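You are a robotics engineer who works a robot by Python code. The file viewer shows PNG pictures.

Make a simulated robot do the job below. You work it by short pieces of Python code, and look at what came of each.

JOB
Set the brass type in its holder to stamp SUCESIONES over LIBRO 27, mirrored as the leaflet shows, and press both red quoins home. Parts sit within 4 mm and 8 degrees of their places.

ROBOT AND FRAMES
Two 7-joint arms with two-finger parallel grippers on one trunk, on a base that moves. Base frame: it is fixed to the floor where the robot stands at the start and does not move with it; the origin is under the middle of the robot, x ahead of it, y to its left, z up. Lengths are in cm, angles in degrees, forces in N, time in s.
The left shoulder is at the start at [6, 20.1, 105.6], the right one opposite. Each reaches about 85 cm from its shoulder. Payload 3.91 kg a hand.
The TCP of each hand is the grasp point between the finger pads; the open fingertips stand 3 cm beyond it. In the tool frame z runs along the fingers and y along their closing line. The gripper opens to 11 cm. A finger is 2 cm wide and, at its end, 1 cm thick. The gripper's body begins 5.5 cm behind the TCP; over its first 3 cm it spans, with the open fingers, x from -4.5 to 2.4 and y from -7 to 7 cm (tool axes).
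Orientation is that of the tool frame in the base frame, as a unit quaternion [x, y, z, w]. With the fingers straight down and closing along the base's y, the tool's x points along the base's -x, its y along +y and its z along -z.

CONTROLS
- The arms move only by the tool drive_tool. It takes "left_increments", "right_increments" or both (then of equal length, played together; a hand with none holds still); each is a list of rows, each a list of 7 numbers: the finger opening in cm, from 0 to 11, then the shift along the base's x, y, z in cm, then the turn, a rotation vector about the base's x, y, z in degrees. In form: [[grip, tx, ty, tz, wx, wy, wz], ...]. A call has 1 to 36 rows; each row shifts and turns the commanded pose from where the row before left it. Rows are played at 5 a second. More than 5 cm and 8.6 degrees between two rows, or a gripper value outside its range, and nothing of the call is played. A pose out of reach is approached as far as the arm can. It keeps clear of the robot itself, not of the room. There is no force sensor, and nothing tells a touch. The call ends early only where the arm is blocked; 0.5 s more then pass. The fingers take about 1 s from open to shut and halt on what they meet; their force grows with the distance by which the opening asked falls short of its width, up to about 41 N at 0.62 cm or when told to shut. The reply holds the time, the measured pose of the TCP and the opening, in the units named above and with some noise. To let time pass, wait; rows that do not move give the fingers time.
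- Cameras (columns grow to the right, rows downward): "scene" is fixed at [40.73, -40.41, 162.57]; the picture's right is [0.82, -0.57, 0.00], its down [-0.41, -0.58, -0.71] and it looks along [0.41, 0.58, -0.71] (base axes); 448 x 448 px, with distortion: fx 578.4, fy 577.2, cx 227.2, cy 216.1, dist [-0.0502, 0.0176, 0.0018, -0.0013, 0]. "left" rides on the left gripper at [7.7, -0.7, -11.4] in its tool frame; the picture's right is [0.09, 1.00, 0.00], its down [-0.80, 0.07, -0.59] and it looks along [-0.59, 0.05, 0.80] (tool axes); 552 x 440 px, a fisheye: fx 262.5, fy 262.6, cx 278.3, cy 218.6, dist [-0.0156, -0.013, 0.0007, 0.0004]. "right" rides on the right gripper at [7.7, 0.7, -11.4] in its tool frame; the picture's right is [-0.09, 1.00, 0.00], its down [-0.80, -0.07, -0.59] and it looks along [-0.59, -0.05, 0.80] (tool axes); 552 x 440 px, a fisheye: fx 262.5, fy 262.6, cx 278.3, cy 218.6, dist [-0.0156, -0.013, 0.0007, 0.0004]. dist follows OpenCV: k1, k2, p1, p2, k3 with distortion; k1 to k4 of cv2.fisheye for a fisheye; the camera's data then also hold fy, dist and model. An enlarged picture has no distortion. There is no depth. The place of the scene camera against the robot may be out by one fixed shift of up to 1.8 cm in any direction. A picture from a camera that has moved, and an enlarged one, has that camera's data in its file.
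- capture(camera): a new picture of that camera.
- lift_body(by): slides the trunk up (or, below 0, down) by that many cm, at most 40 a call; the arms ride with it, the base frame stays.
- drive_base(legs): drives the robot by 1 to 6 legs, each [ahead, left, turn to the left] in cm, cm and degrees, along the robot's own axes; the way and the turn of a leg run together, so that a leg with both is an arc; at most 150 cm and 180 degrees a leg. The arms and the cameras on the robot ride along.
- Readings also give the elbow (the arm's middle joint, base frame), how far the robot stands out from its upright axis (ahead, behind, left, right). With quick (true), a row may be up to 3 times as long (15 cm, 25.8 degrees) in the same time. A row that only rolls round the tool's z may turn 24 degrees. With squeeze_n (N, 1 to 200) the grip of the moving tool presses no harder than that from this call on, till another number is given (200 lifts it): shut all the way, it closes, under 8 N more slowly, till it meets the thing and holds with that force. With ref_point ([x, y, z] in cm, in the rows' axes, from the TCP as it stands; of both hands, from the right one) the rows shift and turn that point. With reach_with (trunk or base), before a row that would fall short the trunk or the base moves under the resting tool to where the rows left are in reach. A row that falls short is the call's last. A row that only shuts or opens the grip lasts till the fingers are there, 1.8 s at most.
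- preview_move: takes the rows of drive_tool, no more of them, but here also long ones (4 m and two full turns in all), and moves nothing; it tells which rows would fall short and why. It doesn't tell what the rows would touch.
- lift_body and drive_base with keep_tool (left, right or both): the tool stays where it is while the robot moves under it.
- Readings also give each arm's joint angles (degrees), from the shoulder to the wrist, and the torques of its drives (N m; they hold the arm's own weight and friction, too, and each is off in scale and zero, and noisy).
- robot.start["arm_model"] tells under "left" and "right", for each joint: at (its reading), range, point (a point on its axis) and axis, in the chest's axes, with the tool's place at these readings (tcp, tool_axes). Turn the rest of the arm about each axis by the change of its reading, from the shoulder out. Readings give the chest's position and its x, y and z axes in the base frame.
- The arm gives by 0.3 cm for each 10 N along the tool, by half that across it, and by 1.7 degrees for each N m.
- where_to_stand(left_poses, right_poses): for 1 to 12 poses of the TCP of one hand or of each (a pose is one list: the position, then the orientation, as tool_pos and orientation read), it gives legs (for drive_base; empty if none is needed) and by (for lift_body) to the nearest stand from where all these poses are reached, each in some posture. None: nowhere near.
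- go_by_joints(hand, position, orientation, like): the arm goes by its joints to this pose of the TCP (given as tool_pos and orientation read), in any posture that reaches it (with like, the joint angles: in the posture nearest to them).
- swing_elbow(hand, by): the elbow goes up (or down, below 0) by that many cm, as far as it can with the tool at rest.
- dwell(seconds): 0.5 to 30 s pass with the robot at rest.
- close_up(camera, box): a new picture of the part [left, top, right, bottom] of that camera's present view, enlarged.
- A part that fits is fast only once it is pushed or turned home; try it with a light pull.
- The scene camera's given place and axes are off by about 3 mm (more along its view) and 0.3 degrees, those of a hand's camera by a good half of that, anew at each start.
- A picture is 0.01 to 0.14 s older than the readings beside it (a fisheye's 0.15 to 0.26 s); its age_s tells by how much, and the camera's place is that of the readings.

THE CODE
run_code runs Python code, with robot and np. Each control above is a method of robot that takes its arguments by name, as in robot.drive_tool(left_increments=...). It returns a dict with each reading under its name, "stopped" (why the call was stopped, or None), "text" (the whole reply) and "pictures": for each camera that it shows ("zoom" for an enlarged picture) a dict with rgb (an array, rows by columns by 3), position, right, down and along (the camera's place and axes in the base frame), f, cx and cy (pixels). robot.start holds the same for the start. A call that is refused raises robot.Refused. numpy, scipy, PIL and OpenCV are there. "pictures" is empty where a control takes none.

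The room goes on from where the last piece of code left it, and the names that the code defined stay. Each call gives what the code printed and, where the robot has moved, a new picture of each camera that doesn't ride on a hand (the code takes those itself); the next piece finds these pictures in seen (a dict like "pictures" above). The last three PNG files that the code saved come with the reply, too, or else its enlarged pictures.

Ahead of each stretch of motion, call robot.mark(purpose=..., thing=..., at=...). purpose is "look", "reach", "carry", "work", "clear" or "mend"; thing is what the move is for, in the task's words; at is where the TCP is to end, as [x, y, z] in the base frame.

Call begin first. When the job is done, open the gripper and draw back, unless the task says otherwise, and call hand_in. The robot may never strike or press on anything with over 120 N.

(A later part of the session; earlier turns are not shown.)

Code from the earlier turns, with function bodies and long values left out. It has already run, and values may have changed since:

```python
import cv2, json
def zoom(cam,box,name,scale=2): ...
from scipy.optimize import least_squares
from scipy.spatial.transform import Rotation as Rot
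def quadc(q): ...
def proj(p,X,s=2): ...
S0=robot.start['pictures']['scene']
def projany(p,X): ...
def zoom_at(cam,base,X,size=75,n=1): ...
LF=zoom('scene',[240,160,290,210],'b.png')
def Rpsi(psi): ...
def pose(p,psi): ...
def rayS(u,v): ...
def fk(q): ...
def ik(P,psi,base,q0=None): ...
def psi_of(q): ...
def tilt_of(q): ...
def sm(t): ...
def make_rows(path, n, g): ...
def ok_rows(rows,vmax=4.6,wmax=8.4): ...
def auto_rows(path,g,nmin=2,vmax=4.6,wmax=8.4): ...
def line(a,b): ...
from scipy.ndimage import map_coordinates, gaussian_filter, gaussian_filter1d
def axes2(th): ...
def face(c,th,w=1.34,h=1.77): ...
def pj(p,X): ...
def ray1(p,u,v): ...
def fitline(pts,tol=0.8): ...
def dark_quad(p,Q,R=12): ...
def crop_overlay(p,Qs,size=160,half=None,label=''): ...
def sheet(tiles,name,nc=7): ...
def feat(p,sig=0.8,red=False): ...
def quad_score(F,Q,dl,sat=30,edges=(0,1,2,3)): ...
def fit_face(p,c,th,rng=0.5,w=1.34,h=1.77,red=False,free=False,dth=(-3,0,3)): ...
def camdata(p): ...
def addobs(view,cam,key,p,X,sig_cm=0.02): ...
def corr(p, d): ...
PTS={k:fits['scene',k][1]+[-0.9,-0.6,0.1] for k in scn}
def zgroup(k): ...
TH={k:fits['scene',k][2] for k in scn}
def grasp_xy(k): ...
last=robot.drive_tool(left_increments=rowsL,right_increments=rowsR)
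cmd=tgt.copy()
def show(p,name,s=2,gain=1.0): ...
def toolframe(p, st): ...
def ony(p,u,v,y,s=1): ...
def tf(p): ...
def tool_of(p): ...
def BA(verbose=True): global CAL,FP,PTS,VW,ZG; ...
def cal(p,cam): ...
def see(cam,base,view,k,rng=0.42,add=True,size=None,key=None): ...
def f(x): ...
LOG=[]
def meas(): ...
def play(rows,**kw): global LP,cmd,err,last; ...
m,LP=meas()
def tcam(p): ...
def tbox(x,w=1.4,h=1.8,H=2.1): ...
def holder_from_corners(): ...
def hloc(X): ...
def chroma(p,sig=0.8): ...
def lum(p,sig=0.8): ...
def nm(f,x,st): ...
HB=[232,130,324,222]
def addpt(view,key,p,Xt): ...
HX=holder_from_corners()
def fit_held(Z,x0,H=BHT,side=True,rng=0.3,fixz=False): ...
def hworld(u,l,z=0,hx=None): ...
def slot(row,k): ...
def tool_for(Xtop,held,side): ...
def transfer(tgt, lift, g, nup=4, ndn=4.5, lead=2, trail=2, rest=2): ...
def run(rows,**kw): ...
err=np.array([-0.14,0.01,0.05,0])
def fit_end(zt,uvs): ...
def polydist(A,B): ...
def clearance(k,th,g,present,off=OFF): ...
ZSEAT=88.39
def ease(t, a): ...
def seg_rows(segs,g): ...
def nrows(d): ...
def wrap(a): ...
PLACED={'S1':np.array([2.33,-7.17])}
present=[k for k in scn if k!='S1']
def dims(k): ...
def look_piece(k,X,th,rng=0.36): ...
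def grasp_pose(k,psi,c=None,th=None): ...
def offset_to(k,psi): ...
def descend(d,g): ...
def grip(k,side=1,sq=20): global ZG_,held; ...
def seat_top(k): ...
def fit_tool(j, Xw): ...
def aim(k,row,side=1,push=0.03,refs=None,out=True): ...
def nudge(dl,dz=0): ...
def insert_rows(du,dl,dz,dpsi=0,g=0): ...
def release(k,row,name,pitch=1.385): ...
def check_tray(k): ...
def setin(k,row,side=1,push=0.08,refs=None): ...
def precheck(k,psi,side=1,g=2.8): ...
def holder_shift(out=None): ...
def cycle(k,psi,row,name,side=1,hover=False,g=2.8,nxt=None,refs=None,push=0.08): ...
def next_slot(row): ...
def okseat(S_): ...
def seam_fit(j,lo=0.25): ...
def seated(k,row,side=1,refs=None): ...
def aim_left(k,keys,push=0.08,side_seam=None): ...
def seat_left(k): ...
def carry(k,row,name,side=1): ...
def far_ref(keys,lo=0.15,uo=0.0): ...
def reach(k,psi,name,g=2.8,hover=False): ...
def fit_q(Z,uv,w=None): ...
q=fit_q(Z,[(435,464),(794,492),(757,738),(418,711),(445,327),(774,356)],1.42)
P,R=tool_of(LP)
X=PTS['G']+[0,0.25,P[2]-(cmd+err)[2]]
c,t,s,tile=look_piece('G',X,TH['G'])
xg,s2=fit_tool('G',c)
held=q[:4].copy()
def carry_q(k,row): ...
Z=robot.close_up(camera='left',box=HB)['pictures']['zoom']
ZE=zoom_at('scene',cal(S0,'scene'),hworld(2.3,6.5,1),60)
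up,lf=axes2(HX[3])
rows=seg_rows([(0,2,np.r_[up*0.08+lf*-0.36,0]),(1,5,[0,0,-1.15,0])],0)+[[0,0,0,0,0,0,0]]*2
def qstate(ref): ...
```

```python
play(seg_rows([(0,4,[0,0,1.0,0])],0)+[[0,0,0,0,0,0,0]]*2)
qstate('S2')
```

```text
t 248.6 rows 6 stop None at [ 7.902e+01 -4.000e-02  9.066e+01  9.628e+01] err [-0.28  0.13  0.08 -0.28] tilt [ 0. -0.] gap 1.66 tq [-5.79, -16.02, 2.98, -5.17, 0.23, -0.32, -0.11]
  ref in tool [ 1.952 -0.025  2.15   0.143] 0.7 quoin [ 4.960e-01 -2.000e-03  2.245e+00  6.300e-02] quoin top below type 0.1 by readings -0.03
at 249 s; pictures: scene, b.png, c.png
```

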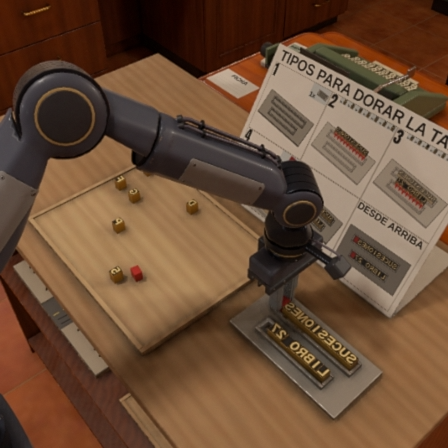

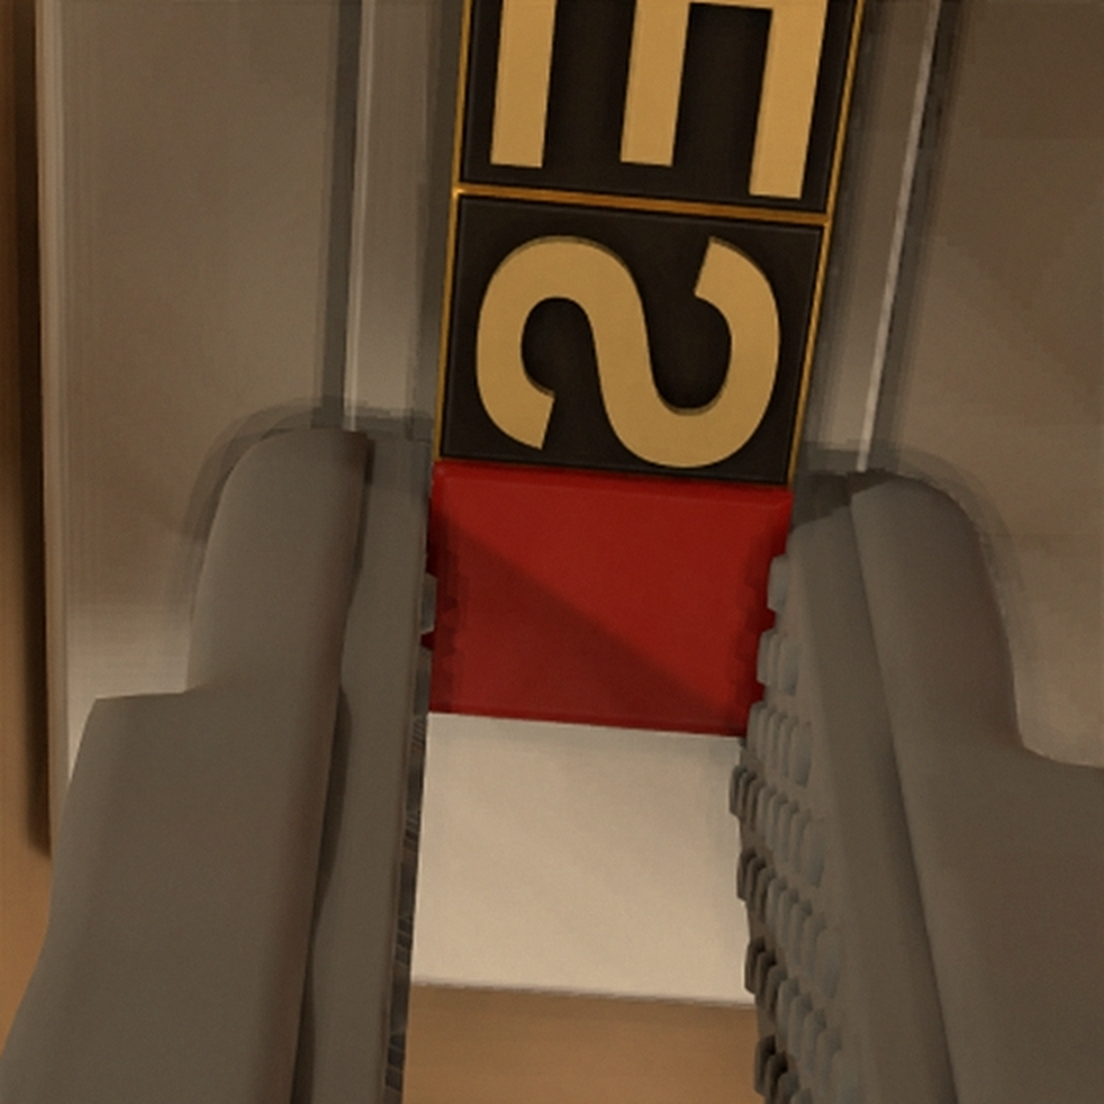

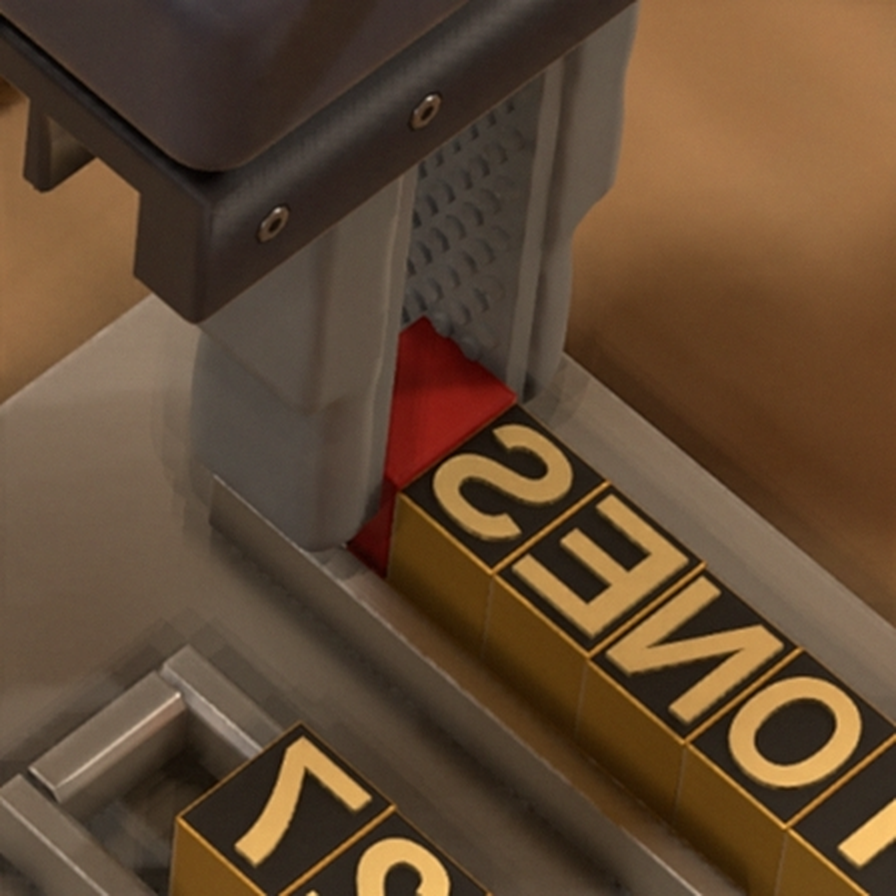

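```python
def wrench(tq,tq0):
    q=np.array(last['left_joint angles']);p0,R0,_=fk(q);J=np.zeros((6,7))
    for i in range(7):
        d=np.zeros(7);d[i]=0.1;p,R,_=fk(q+d);J[:3,i]=(p-p0)/100/np.radians(0.1);J[3:,i]=Rot.from_matrix(R@R0.T).as_rotvec()/np.radians(0.1)
    Rb=Rot.from_euler('z',-15.1,degrees=True).as_matrix();dt=np.array(tq)-np.array(tq0)
    w=np.array([.3,.3,.3,.3,.1,.1,.1])
    F=np.linalg.lstsq(J[:3].T/w[:,None],dt/w,rcond=None)[0];F=Rb@F;up,lf=axes2(HX[3])
    return np.round([F@up,F@lf,F[2]],1)
TQ0=LOG[-4][4]
for l in LOG[-4:]: print(l[0],l[4],wrench(l[4],TQ0))
```

```text
243.8 [-5.49, -15.27, 2.33, -5.15, 0.05, 0.0, -0.08] [0. 0. 0.]
245.5 [-5.54, -15.53, 2.1, -4.92, -0.02, -0.1, -0.05] [0.3 0.1 0. ]
247.0 [-4.68, -7.98, 1.99, -2.48, 0.37, -1.28, -0.03] [  4.   -4.7 -16.1]
248.6 [-5.79, -16.02, 2.98, -5.17, 0.23, -0.32, -0.11] [ 0.6 -1.2  0.9]
at 249 s; pictures: none, as the robot has not moved
```

```python
play(seg_rows([(0,2,np.r_[lf*0.1-up*0.05,0]),(0,6,[0,0,-1.8,0])],0)+[[0,0,0,0,0,0,0]]*3)
print(wrench(last['left_joint torques'],TQ0))
qstate('S2')
```

```text
t 250.5 rows 9 stop None at [79.03 -0.11 90.27 96.19] err [-0.22 -0.04  1.48 -0.37] tilt [ 0.59 -0.37] gap 1.66 tq [-1.89, -2.68, -0.07, 0.88, 0.19, -0.77, -0.04]
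[  2.6  -2.8 -27.2]
  ref in tool [ 1.954 -0.049  1.806 -0.017] 0.74 quoin [ 4.960e-01 -2.000e-03  2.245e+00  6.300e-02] quoin top below type 0.44 by readings 0.37
at 251 s; pictures: scene, b.png, c.png
```

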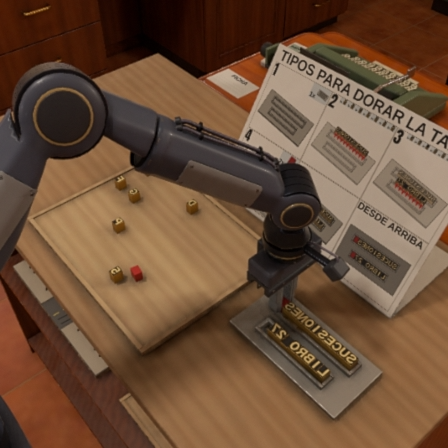

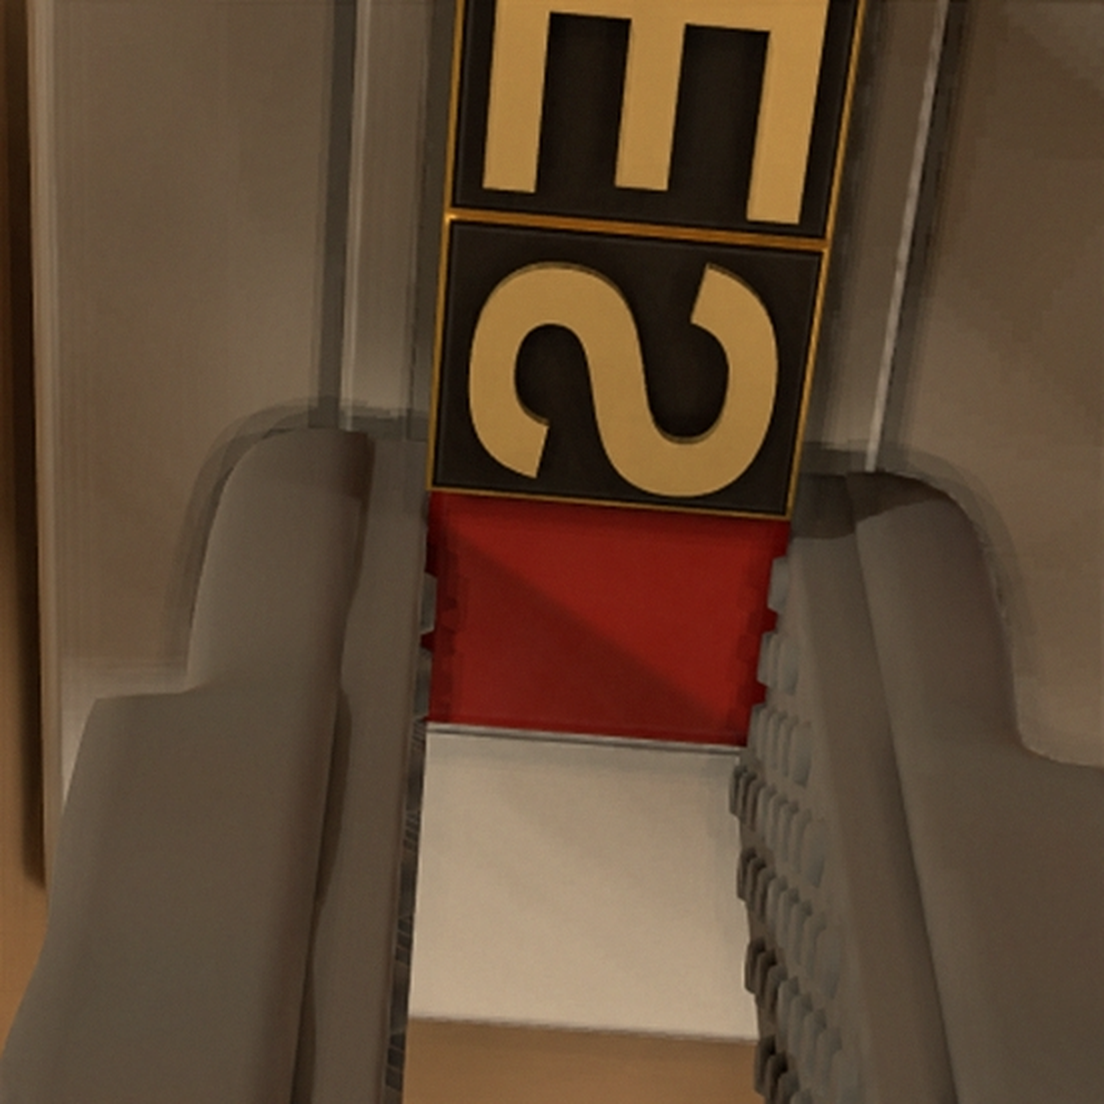

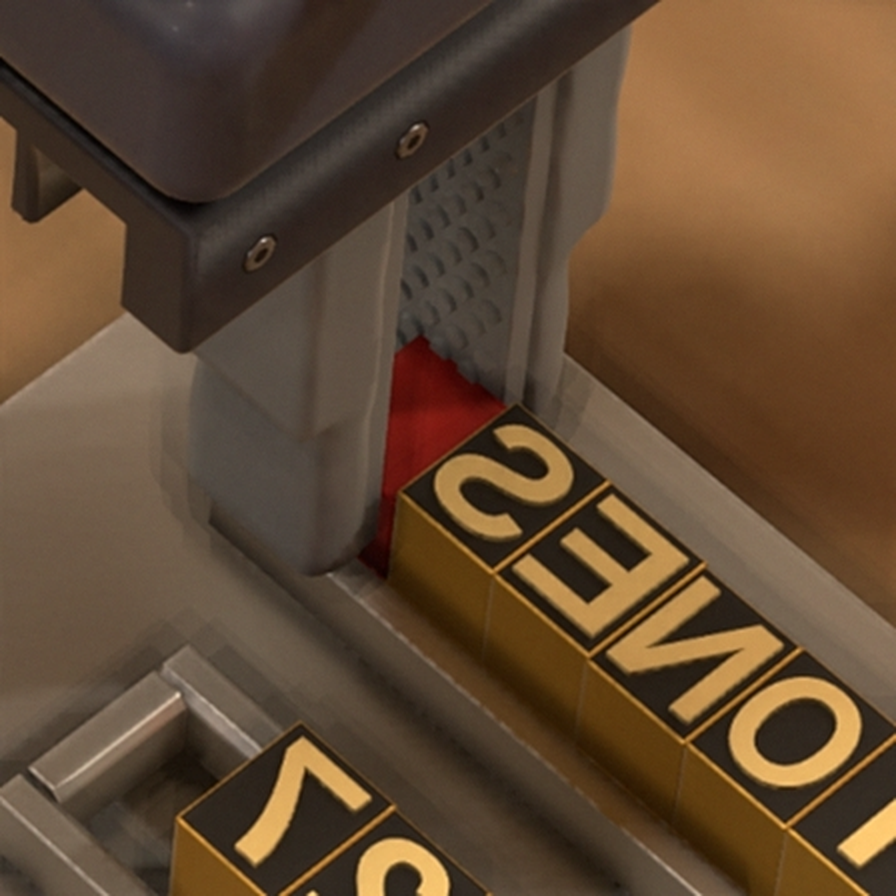

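```python
play(seg_rows([(0,5,[0,0,1.75,0])],0)+[[0,0,0,0,0,0,0]]*2)
print(wrench(last['left_joint torques'],TQ0))
qstate('S2')
```

```text
t 252.0 rows 7 stop None at [78.93  0.   90.59 96.25] err [-0.32  0.08  0.05 -0.31] tilt [ 0.17 -0.15] gap 1.66 tq [-5.58, -15.49, 2.32, -5.18, 0.05, 0.0, -0.06]
[-0.   0.   0.4]
  ref in tool [ 1.911 -0.075  2.169 -0.111] 0.53 quoin [ 4.960e-01 -2.000e-03  2.245e+00  6.300e-02] quoin top below type 0.08 by readings 0.05
at 252 s; pictures: scene, b.png, c.png
```

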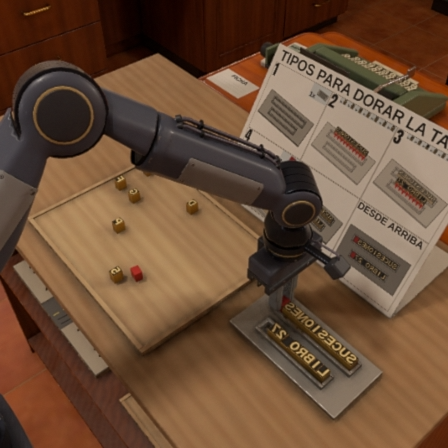

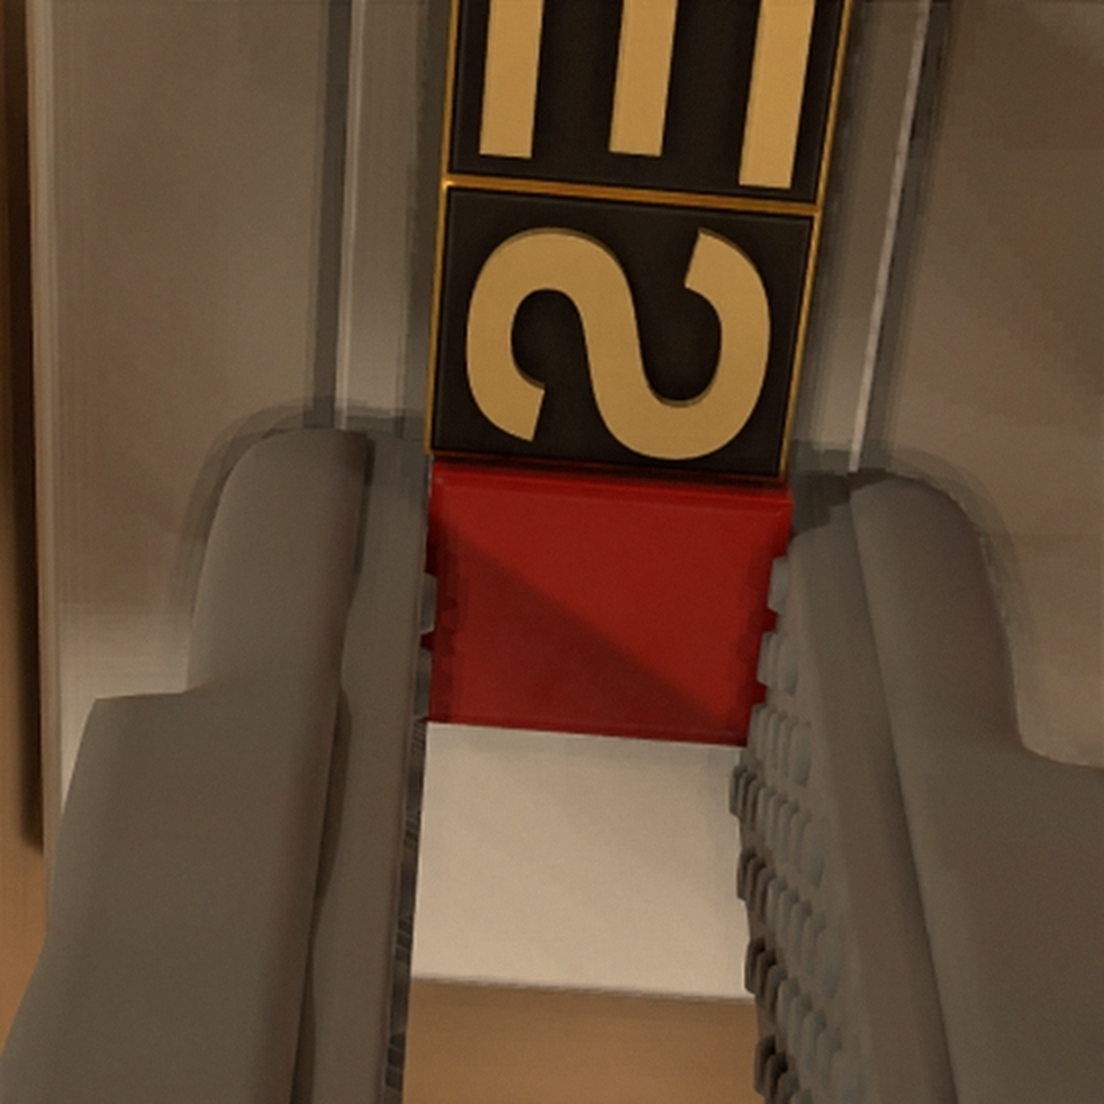

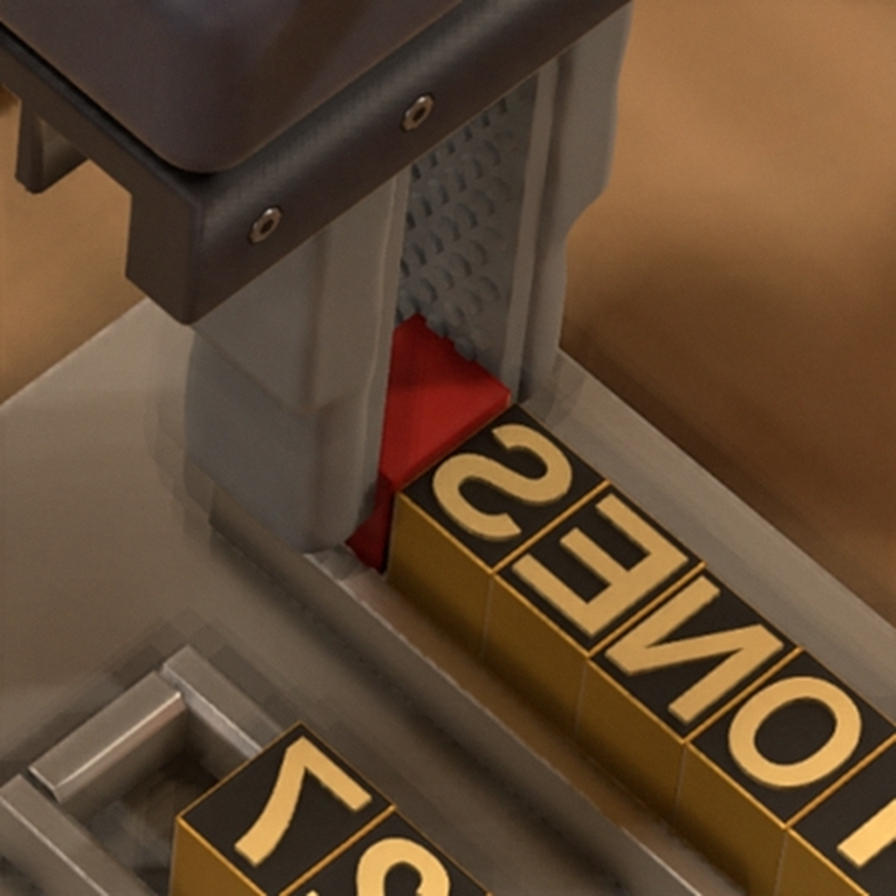

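```python
p1=zoom('scene',[288,185,314,211],'a.png')
p2=zoom('scene',[122,260,152,290],'b.png')
p3=zoom('scene',[342,228,378,264],'c.png')
```

```text
at 252 s; pictures: a.png, b.png, c.png
```

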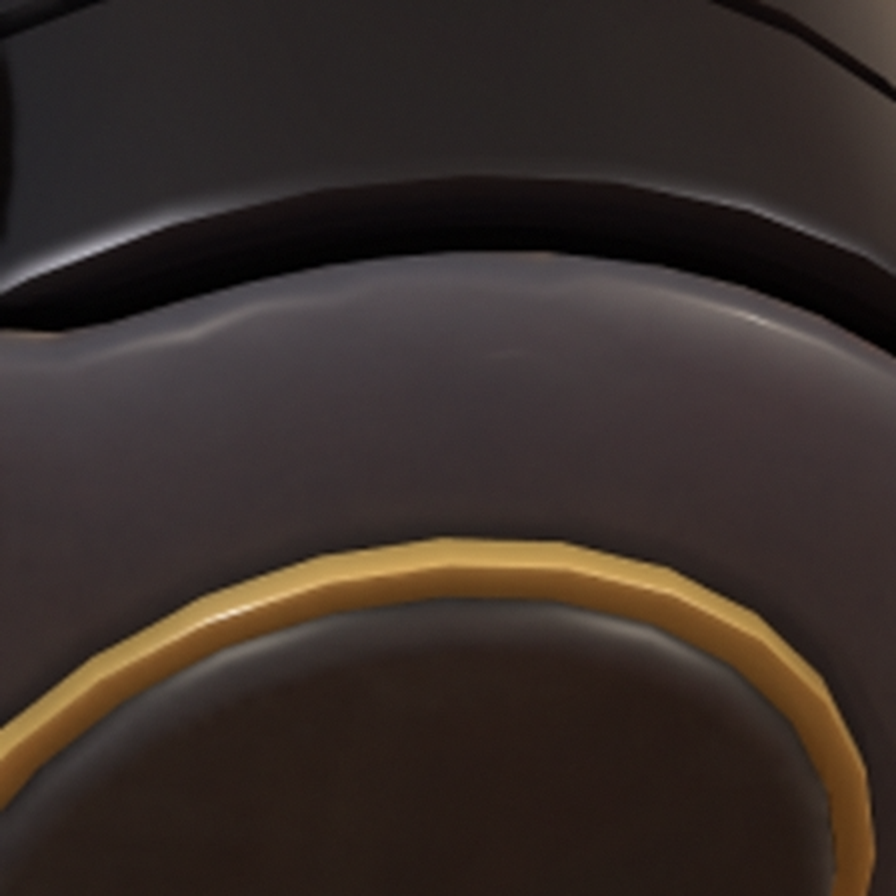

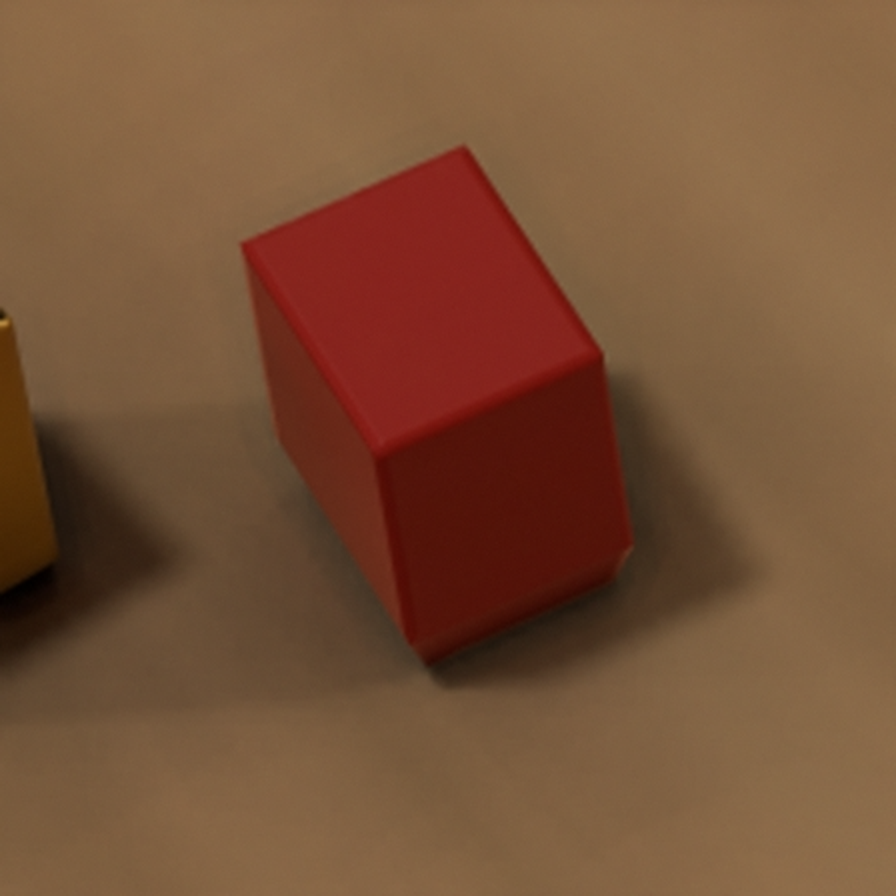

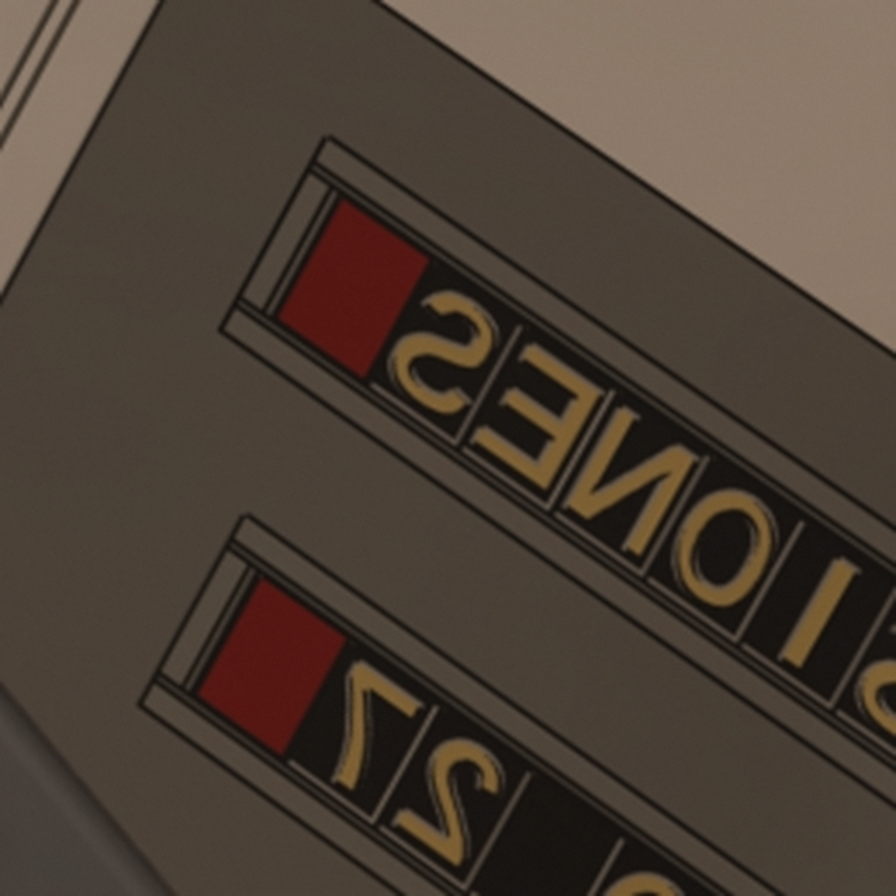

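```python
import os
print(sorted([f for f in os.listdir('.') if f.endswith('.png')],key=lambda f:(len(f),f))[:30])
pc=cal(p2,'scene')
top=[(240,243),(465,145),(604,353),(378,455)];mid=[(278,440),(633,546),(410,640)];foot=[(430,666),(615,580)]
def qmodel(x,zf):
    up,lf=axes2(x[2]);c=np.array([x[0],x[1],zf]);w,h,H,Hc,ci=x[3:8]
    def pt(a,b,z,i=0): return c+up*a*(h/2-i)+lf*b*(w/2-i)+[0,0,z]
    return np.array([pt(1,1,H),pt(1,-1,H),pt(-1,-1,H),pt(-1,1,H),pt(1,1,Hc),pt(-1,-1,Hc),pt(-1,1,Hc),pt(-1,1,0,ci),pt(-1,-1,0,ci)])
s=least_squares(lambda x:(proj(pc,qmodel(x,86.1))-np.array(top+mid+foot)).ravel(),[63,18.6,86,1.4,1.8,2,.3,.1]);print(s.x.round(3),s.fun.round(0))
p5=zoom('scene',[101,260,131,290],'b.png')
```

```text
['a.png', 'b.png', 'c.png', 'l.png', 'r.png', 'leaf.png']
[63.039 18.569 86.767  1.377  1.767  2.061  0.374  0.11 ] [ 2.  2.  0.  1. -2. -1. -1. -1. -1. -3.  1. -2.  2.  5. -1. -0. -0.  1.]
at 252 s; pictures: b.png
```

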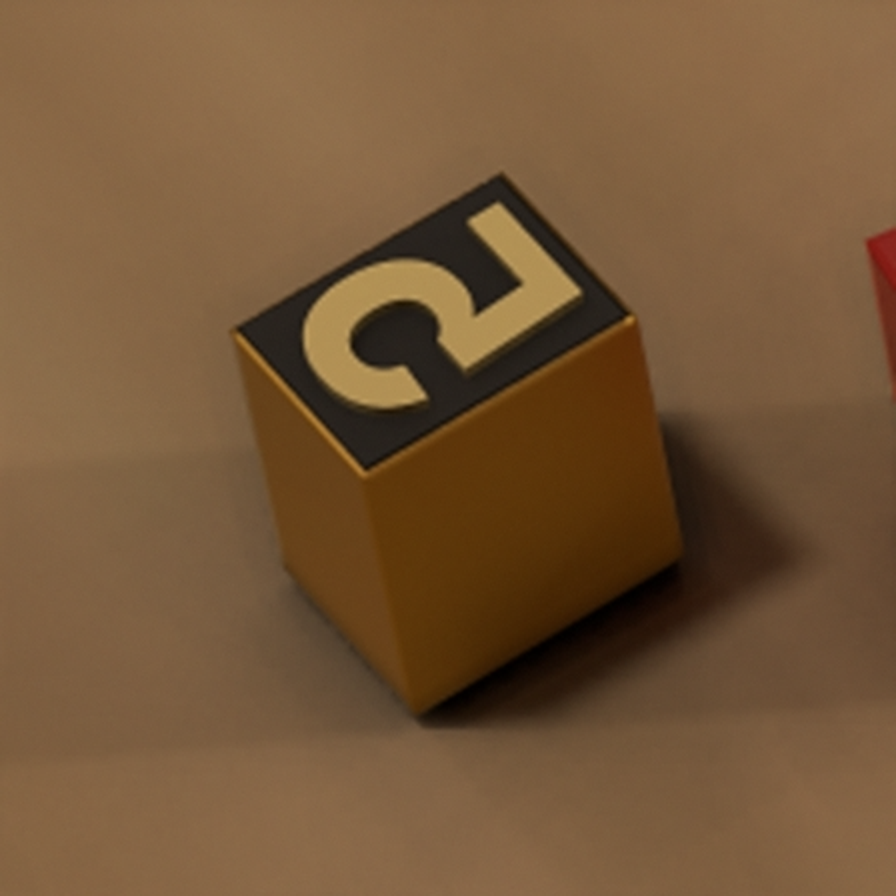

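```python
pc5=cal(p5,'scene')
uv=np.array([(502,171),(636,320),(367,477),(233,330),(682,559),(420,716),(284,568)])
def tmodel(x,zf=86.1):
    up,lf=axes2(x[2]);c=np.array([x[0],x[1],zf]);w,h,H=x[3:6]
    pt=lambda a,b,z:c+up*a*h/2+lf*b*w/2+[0,0,z]
    return np.array([pt(1,1,H),pt(1,-1,H),pt(-1,-1,H),pt(-1,1,H),pt(1,-1,0),pt(-1,-1,0),pt(-1,1,0)])
s=least_squares(lambda x:(proj(pc5,tmodel(x))-uv).ravel(),[60,20,5,1.4,1.8,2]);print(s.x.round(3),s.fun.round(0))
show(LF,'a.png',gain=1.5)
for k in('far','near'):pass
show(robot.close_up(camera='left',box=[300,110,440,250])['pictures']['zoom'],'b.png',gain=1.6)
```

```text
[60.128 20.314  5.123  1.394  1.757  2.108] [-2.  2. -0. -1. -1.  1. -1. -1.  2. -1. -1.  0.  2. -0.]
at 252 s; pictures: a.png, b.png
```

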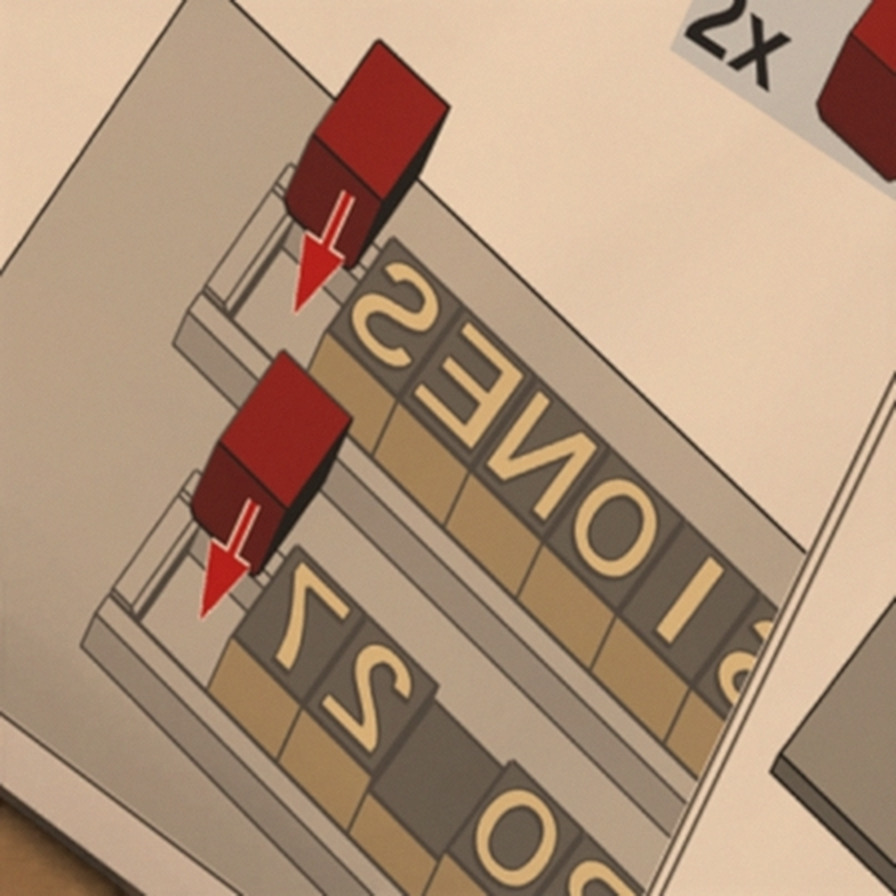

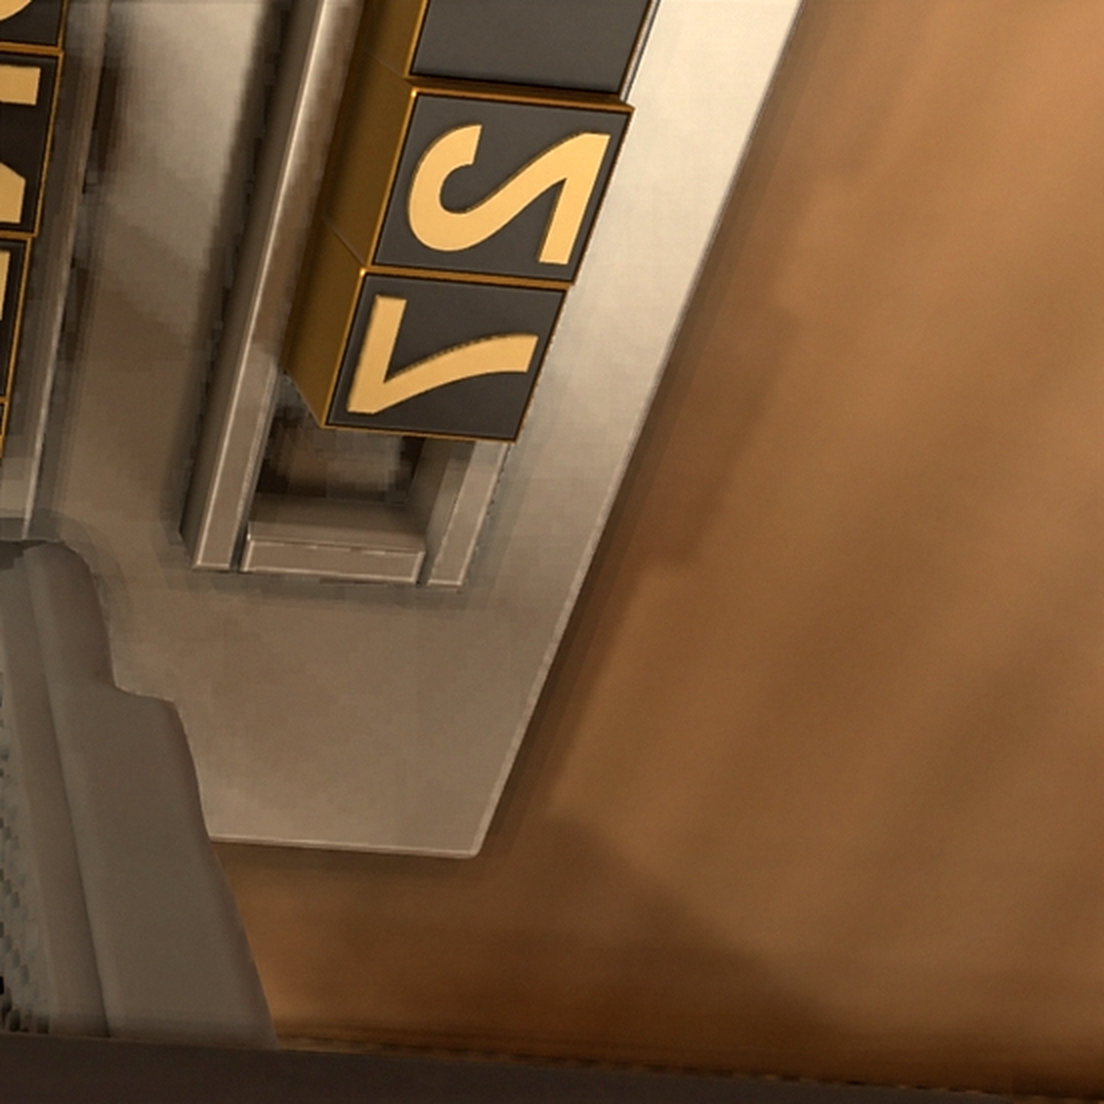

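```python
def quoin_edge(Z):
    # row of the quoin's far top edge in the hand picture (slip)
    im=gaussian_filter(Z['rgb'].astype(float),(0.7,0.7,0));F=im[...,0]-1.6*im[...,1]
    vs=[]
    for u in(250,290,330):
        f=F[335:400,u-8:u+8].mean(1);g=np.diff(f);i=np.argmin(g);w=-g[i-1:i+2];vs.append(335+i+0.5+(w[2]-w[0])/w.sum())
    return np.mean(vs)
TRACE=[]
def probe(ref,tag=''):
    P,R=tool_of(LP);X=hworld(PLACED[ref][0],PLACED[ref][1]+0.05);X[2]=ZSEAT+P[2]-(cmd+err)[2]
    c,t,s,tile=look_piece(ref,X,HX[3],0.24);x,s2=fit_tool(ref,c)
    Z=robot.close_up(camera='left',box=HB)['pictures']['zoom'];v=quoin_edge(Z)
    zs=robot.close_up(camera='scene',box=SB)['pictures']['zoom']
    F=wrench(last['left_joint torques'],TQ0)
    TRACE.append((cmd[2],F,x,v,zs,Z));print(tag,'cmd z',cmd[2].round(2),'F',F,'ref',x[:3].round(3),round(s,2),'edge v',round(v,1))
    return F,x,v
u,v=projany(cal(S0,'scene'),hworld(2.3,6.3,1.2));SB=[int(u)-18,int(v)-18,int(u)+18,int(v)+18]
import io,contextlib
def quiet(rows,**kw):
    with contextlib.redirect_stdout(io.StringIO()): play(rows,**kw)
def step(dz,n=2,rest=2): quiet(seg_rows([(0,n,[0,0,dz,0])],0)+[[0,0,0,0,0,0,0]]*rest)
probe('S2')
for dz in(-0.3,-0.3,-0.4,-0.4,-0.4):
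    step(dz);probe('S2')
sheet([cv2.resize(t[4]['rgb'],(360,360)) for t in TRACE],'c.png',3)
```

```text
cmd z 90.54 F [-0.   0.   0.4] ref [ 1.914 -0.075  2.167] 0.53 edge v 366.5
 cmd z 90.24 F [-0.2  0.2 -0.1] ref [ 1.993 -0.062  1.894] 0.76 edge v 366.5
 cmd z 89.94 F [ 0.6 -0.3 -5.3] ref [ 1.993 -0.059  1.877] 0.78 edge v 366.5
 cmd z 89.54 F [  2.   -1.3 -13.6] ref [ 1.97  -0.031  1.859] 0.78 edge v 366.8
 cmd z 89.14 F [  1.5  -1.2 -21. ] ref [ 1.954 -0.021  1.831] 0.79 edge v 366.4
 cmd z 88.74 F [  2.5  -2.3 -28.4] ref [ 1.951 -0.022  1.809] 0.79 edge v 366.9
at 257 s; pictures: scene, c.png
```

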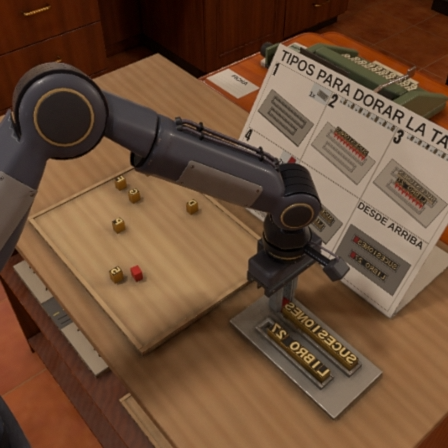

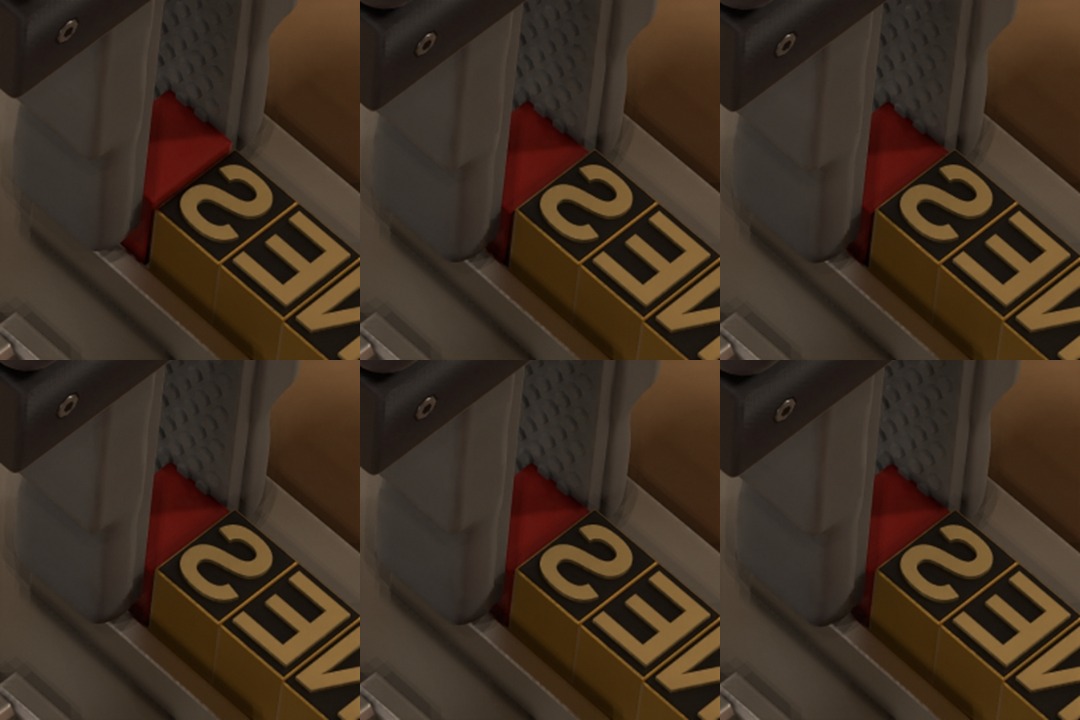

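```python
TRACE=[]
for dz in(-0.5,-0.5):
    step(dz);F,x,v=probe('S2')
step(2.35,5);probe('S2')
for dz in(0.17,0.12):
    step(dz);probe('S2')
sheet([cv2.resize(t[4]['rgb'],(360,360)) for t in TRACE],'c.png',3)
sheet([cv2.resize(t[5]['rgb'],(360,360)) for t in TRACE],'b.png',3)
```

```text
cmd z 88.24 F [  3.3  -3.  -33.4] ref [ 1.932 -0.022  1.581] 0.79 edge v 379.5
 cmd z 87.74 F [  5.4  -3.1 -42.3] ref [ 1.926 -0.022  1.542] 0.78 edge v 381.6
 cmd z 90.09 F [-0.4  0.1  0.5] ref [ 2.014 -0.077  1.659] 0.77 edge v 381.9
 cmd z 90.26 F [-0.  -0.1 -0.3] ref [ 2.068 -0.075  1.924] 0.78 edge v 381.9
 cmd z 90.38 F [0.1 0.1 0.2] ref [ 2.065 -0.07   1.969] 0.76 edge v 382.1
at 262 s; pictures: scene, c.png, b.png
```

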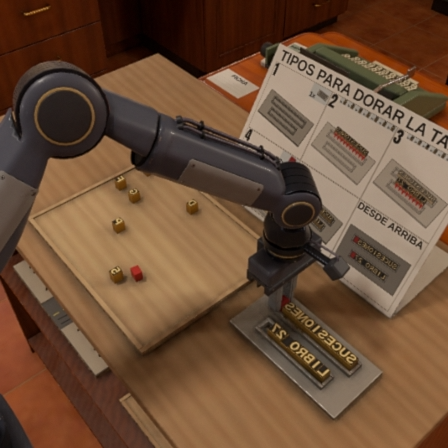

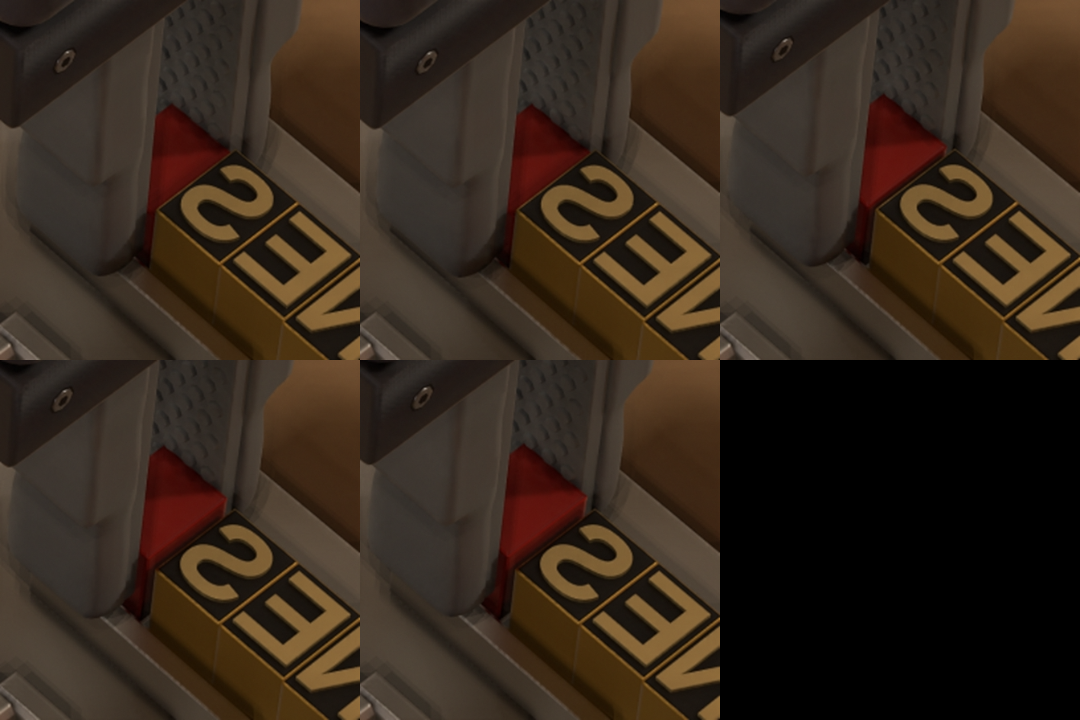

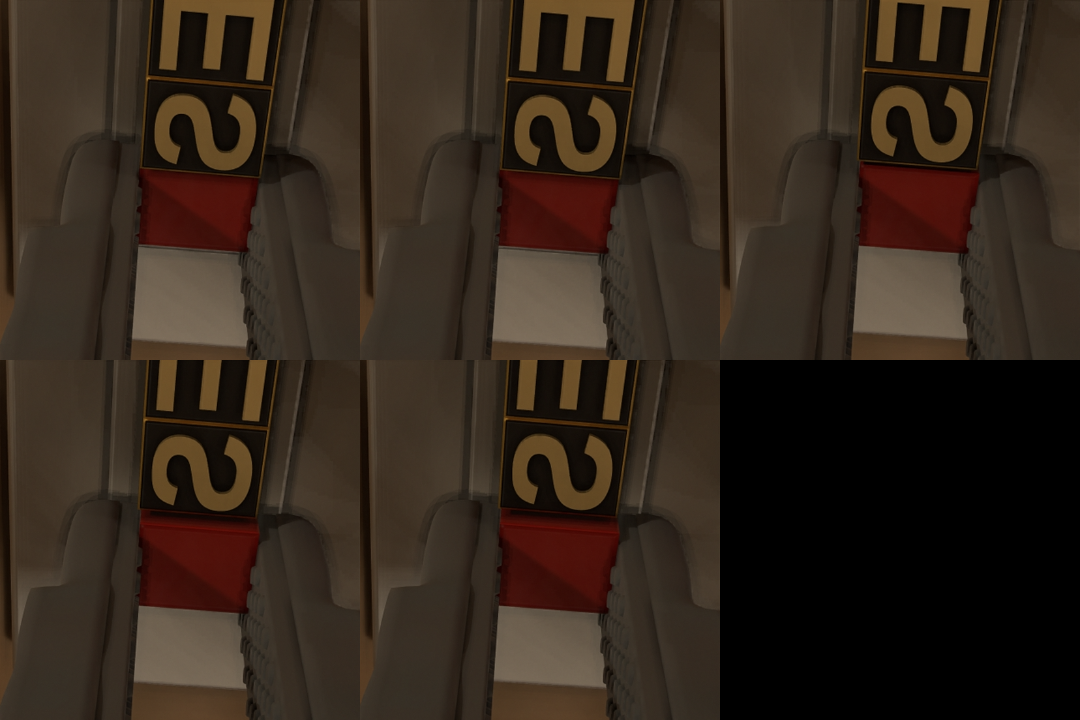

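```python
robot.mark(purpose='mend',thing='red quoin',at=list(map(float,np.r_[(cmd+err)[:2],90.4])))
step(-0.36,2,1);probe('S2')
quiet([[2.4,0,0,0,0,0,0]])
quiet([[2.4,0,0,0.25,0,0,0],[2.4,0,0,0.22,0,0,0],[2.4,0,0,0,0,0,0]])
Zfree=robot.close_up(camera='left',box=HB)['pictures']['zoom'];show(Zfree,'b.png',gain=1.6)
show(robot.close_up(camera='scene',box=SB)['pictures']['zoom'],'c.png',gain=1.5)
probe('S2')
```

```text
cmd z 90.02 F [ 0.4 -0.1 -0.6] ref [ 2.068 -0.066  1.755] 0.7 edge v 381.9
 cmd z 90.49 F [-0.5  0.1  0.7] ref [ 2.048 -0.036  1.978] 0.78 edge v 369.1
at 264 s; pictures: scene, b.png, c.png
```

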